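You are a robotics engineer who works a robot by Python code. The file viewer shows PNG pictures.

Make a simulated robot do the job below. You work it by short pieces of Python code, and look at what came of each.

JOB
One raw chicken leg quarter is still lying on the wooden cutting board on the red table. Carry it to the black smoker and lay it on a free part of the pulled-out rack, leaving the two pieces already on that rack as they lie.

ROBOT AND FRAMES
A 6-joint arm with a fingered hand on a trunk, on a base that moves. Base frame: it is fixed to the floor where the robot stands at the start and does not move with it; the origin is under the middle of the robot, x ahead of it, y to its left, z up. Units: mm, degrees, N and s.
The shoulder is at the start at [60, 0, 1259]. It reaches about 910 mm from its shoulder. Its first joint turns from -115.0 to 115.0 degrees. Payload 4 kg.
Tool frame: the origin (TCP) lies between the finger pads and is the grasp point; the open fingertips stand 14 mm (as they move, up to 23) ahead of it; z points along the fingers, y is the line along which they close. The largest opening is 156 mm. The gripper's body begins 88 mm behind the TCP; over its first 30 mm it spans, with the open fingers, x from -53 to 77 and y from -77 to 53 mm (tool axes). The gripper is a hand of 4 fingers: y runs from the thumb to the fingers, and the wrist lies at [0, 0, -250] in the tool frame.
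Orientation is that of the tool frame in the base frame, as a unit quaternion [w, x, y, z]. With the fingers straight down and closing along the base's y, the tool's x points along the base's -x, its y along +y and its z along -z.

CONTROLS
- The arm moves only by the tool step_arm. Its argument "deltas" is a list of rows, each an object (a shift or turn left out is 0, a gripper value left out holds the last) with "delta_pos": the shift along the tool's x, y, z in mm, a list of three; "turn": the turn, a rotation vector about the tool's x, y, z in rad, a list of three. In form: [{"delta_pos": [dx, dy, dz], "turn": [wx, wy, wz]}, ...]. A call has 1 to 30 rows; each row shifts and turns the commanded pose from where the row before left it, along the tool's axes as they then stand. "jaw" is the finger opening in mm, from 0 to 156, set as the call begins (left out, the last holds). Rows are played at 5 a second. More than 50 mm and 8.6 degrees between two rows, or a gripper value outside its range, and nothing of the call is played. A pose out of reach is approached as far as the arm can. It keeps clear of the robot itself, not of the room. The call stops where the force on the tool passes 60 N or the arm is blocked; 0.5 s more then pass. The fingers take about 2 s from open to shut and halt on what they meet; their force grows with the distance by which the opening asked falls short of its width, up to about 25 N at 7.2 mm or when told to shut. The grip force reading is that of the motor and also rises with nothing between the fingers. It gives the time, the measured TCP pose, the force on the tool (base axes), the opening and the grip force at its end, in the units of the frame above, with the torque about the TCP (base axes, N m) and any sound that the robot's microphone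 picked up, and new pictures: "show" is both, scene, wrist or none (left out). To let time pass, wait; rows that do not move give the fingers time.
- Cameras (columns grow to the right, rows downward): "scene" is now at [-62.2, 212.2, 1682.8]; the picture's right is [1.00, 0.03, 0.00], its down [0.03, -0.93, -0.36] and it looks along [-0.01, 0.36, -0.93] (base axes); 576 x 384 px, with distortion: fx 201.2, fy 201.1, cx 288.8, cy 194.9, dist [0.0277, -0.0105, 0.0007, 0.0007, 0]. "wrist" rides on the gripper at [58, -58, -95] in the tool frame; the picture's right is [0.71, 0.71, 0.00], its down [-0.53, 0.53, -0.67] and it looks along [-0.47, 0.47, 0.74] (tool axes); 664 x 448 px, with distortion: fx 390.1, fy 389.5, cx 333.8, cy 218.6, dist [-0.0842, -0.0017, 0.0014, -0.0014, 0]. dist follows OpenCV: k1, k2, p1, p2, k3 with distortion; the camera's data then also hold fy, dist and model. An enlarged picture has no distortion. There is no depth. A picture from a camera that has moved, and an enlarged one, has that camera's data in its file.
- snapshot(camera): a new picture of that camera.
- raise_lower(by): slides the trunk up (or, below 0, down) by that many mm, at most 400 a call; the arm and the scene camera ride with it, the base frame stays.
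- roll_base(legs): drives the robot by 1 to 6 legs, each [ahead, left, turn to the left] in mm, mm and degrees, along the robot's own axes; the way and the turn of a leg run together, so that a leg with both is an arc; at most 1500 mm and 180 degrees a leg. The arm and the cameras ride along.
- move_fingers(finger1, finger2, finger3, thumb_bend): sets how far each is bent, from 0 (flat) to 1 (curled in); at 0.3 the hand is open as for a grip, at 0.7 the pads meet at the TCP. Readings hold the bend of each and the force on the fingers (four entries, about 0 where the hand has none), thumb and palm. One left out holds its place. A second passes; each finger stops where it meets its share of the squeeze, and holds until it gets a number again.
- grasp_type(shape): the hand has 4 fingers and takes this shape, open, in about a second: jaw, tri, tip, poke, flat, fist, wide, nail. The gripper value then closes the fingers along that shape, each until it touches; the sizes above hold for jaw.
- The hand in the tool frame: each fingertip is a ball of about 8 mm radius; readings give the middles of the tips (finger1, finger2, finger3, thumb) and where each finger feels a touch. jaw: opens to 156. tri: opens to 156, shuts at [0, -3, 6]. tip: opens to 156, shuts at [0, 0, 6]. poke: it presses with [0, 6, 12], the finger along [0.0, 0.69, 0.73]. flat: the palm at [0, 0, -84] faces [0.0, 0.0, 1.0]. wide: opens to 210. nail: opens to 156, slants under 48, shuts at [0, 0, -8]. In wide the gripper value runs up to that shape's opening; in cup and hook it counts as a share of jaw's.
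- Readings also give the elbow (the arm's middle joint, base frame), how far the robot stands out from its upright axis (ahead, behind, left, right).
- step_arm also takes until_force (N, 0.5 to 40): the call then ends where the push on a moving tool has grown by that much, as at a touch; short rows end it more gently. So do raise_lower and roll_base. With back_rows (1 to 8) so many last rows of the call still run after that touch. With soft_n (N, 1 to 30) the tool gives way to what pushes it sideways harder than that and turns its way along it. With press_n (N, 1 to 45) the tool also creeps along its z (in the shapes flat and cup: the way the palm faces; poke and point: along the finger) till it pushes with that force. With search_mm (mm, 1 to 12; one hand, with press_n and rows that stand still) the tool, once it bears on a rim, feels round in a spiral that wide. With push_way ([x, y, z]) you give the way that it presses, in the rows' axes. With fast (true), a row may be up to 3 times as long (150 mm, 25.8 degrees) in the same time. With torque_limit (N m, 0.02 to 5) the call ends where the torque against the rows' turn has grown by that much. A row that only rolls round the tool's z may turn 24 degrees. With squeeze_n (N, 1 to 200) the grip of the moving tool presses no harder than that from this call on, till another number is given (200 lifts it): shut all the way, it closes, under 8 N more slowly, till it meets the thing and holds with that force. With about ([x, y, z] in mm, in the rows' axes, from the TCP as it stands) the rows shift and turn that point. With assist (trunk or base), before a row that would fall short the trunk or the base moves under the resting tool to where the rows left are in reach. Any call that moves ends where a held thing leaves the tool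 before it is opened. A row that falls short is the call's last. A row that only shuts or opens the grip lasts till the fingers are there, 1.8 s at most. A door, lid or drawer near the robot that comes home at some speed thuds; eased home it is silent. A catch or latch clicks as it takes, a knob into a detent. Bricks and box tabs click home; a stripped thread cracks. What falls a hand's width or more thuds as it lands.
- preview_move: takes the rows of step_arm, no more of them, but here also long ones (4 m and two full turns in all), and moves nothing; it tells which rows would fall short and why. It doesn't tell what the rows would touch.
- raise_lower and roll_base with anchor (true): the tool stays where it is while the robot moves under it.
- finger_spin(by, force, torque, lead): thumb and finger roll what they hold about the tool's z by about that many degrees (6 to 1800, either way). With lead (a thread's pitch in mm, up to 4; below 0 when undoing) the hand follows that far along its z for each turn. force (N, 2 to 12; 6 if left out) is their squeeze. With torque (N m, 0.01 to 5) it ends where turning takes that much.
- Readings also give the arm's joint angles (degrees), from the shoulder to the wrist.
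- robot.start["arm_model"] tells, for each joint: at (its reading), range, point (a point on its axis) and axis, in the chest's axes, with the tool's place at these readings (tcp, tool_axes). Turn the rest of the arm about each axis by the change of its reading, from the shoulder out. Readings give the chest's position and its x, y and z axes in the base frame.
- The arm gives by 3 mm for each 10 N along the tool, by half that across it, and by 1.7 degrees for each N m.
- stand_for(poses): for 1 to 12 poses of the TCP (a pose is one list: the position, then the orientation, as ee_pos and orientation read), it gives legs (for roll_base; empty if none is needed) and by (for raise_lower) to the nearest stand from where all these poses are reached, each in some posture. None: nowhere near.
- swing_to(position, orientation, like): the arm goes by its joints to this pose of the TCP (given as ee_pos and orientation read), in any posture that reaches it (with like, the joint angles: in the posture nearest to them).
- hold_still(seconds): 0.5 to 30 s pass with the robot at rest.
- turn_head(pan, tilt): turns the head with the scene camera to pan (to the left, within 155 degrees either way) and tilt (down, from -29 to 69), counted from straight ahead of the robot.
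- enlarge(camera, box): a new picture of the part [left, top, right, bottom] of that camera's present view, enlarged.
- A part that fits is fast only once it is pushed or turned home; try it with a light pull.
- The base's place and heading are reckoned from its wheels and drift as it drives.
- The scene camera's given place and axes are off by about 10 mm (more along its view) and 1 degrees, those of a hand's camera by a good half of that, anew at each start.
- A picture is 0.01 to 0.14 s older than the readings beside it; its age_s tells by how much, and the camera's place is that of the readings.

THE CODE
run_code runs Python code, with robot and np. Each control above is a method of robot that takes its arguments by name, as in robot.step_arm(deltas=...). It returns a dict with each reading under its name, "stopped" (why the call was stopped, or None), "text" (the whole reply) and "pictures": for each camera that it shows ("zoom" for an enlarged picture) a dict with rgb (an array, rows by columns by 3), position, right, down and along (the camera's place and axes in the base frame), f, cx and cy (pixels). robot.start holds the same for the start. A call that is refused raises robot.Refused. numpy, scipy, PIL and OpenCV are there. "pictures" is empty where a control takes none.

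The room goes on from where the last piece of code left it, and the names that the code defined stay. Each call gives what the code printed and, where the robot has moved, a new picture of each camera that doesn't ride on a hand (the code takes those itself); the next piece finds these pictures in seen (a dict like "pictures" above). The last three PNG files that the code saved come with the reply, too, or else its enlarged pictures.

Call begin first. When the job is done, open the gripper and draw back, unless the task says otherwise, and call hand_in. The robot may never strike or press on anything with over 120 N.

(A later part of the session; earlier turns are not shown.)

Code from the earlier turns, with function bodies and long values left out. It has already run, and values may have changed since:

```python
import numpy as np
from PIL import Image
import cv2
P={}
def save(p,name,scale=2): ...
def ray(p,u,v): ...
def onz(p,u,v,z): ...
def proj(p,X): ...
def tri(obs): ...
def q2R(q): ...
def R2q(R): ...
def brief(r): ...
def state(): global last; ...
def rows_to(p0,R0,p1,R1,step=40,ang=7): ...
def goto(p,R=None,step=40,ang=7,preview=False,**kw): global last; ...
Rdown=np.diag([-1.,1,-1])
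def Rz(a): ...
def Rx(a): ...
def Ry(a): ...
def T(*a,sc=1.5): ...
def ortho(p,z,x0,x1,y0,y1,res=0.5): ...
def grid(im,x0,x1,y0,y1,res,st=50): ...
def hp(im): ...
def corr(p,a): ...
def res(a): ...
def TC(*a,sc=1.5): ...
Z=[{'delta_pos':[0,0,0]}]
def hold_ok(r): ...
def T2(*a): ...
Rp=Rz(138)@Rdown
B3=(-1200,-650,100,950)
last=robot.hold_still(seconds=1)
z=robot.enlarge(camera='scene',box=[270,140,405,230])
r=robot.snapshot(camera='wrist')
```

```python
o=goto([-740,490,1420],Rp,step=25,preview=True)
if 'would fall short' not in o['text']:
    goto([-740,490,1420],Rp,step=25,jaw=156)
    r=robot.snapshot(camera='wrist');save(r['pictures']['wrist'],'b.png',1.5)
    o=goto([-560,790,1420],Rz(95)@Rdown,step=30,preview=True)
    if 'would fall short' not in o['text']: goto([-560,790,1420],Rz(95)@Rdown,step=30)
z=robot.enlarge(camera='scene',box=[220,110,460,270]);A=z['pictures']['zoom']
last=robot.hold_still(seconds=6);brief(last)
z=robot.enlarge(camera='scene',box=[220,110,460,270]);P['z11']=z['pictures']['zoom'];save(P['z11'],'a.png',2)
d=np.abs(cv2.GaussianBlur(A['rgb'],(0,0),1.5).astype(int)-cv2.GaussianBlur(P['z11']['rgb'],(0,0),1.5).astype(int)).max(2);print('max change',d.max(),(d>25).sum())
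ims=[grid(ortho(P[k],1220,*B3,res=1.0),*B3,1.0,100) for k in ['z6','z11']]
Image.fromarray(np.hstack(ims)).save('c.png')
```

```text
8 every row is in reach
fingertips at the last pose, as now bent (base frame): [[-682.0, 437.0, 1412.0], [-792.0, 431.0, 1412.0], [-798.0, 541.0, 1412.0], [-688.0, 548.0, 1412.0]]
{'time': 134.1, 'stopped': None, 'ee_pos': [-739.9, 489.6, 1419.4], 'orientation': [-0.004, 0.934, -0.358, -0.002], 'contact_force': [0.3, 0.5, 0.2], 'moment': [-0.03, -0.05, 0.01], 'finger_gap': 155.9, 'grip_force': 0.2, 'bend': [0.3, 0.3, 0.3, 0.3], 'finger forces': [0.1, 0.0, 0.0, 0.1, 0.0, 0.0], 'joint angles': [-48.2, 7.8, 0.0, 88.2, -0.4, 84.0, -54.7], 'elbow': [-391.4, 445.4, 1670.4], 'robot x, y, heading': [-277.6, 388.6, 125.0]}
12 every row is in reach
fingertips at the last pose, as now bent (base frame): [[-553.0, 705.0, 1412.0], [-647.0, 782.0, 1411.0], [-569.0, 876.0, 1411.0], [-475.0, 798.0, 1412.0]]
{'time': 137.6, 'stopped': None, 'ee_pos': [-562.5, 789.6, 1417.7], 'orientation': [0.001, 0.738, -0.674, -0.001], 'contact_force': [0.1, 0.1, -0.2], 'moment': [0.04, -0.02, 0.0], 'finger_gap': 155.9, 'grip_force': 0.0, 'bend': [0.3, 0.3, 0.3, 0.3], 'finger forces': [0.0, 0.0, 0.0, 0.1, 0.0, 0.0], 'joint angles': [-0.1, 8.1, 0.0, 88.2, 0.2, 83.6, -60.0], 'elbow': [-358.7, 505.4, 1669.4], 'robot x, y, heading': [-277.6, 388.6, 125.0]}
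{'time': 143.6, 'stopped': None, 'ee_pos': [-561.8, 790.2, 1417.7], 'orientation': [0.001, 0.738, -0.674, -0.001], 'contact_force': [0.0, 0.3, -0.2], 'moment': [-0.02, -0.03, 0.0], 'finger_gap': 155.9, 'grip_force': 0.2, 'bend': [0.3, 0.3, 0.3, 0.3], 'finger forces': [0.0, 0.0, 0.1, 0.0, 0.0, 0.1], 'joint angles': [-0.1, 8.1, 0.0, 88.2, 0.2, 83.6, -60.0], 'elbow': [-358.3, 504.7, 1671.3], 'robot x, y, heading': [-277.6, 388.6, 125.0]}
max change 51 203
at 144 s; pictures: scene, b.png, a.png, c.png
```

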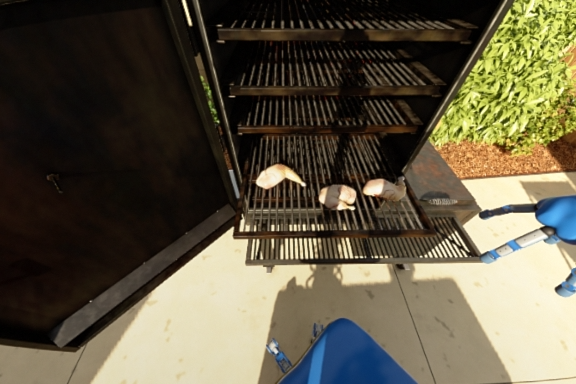

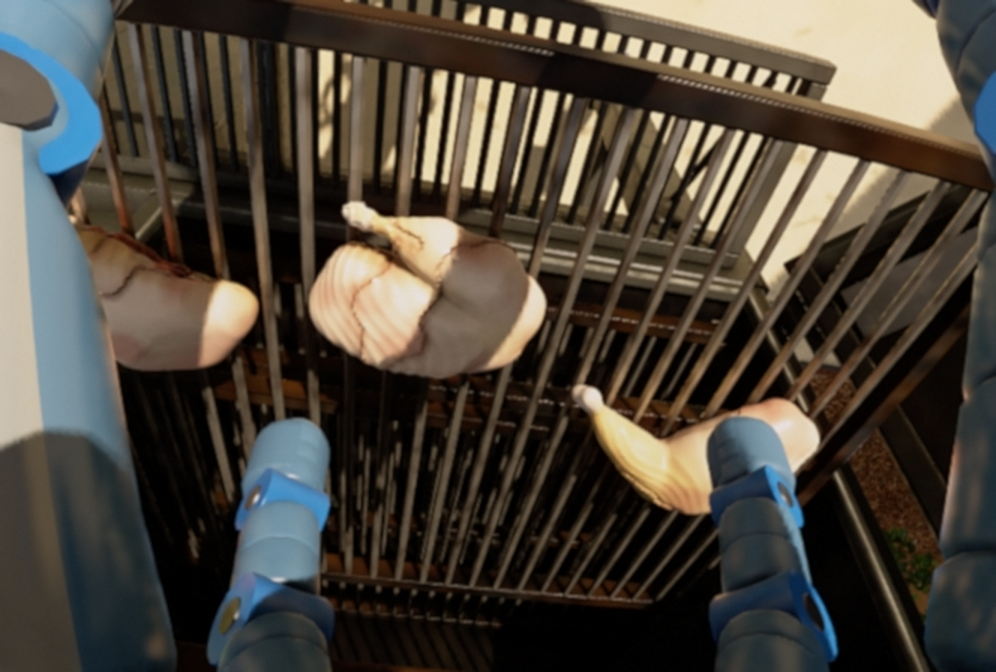

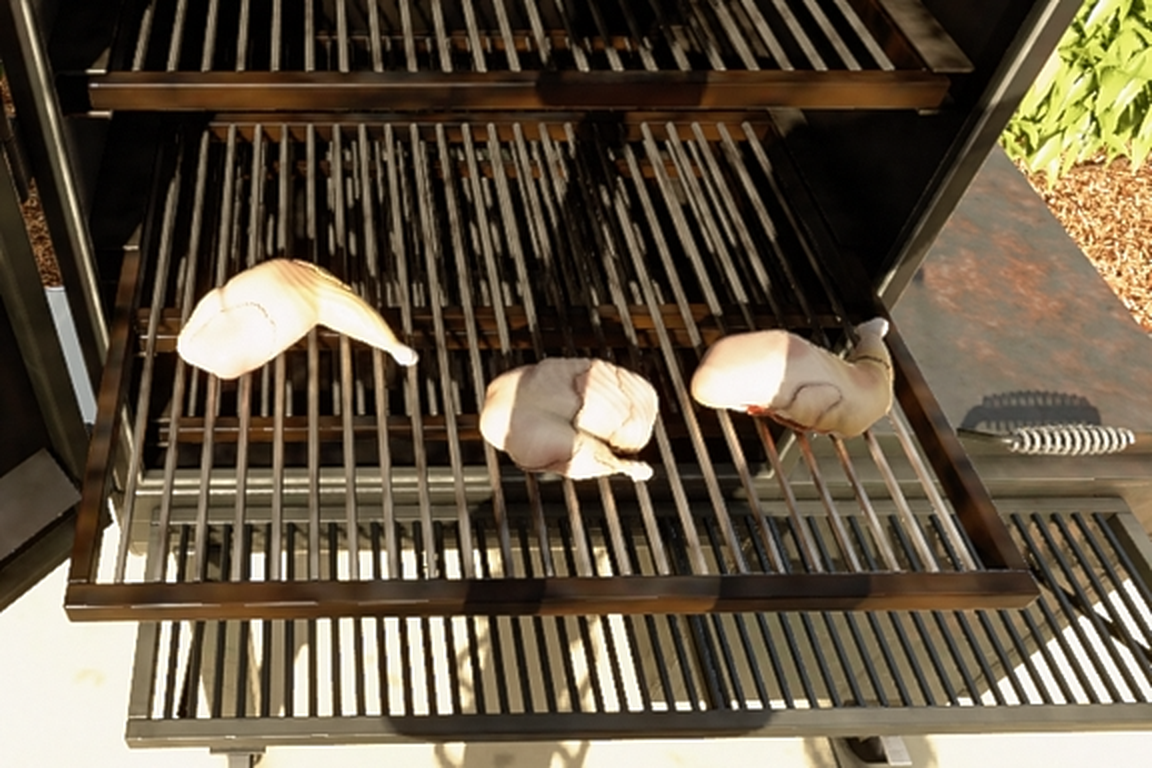

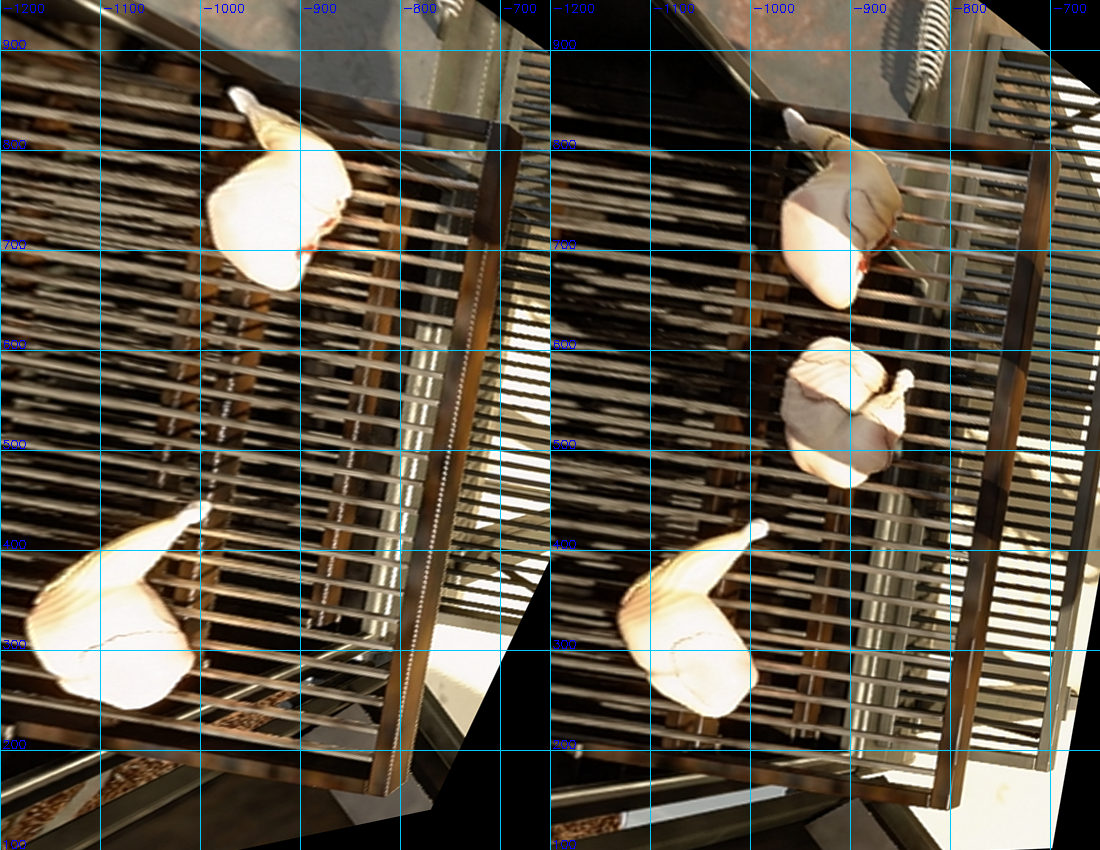

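```python
print('changed px at',np.argwhere(d>25).min(0),np.argwhere(d>25).max(0))
A=robot.enlarge(camera='scene',box=[290,165,386,229])['pictures']['zoom']['rgb']
last=robot.hold_still(seconds=10)
Bq=robot.enlarge(camera='scene',box=[290,165,386,229])['pictures']['zoom']['rgb']
d2=np.abs(cv2.GaussianBlur(A,(0,0),1.5).astype(int)-cv2.GaussianBlur(Bq,(0,0),1.5).astype(int)).max(2);print(d2.max(),(d2>25).sum())
Image.fromarray(np.hstack([A,Bq])).save('a.png')
```

```text
changed px at [6 0] [353 575]
14 0
at 154 s; pictures: scene, a.png
```

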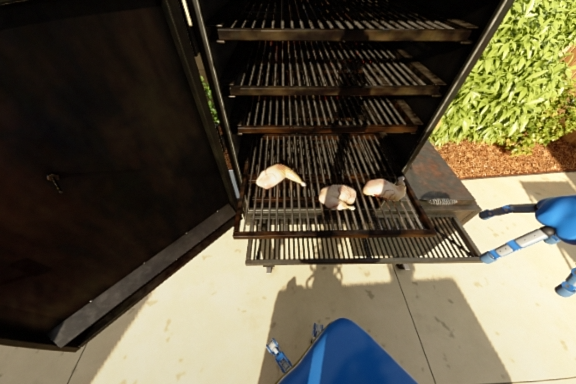

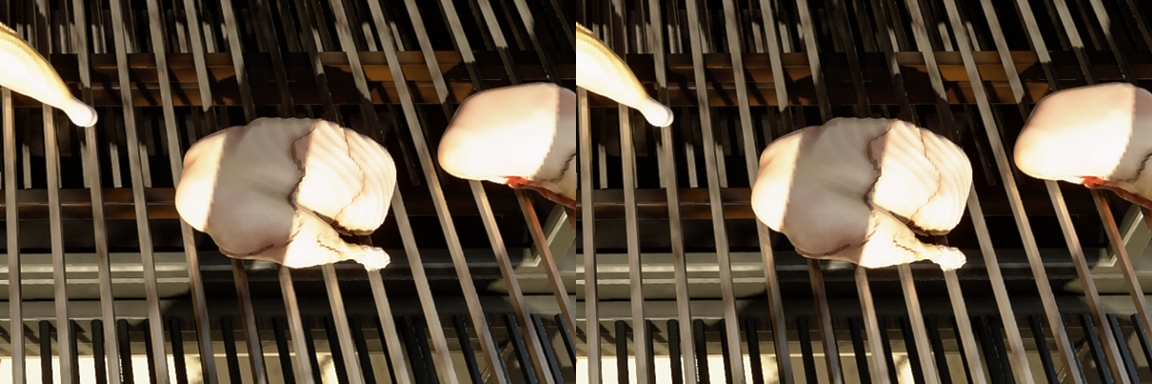

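Request:
hand_in()

```text
Handed in.
```

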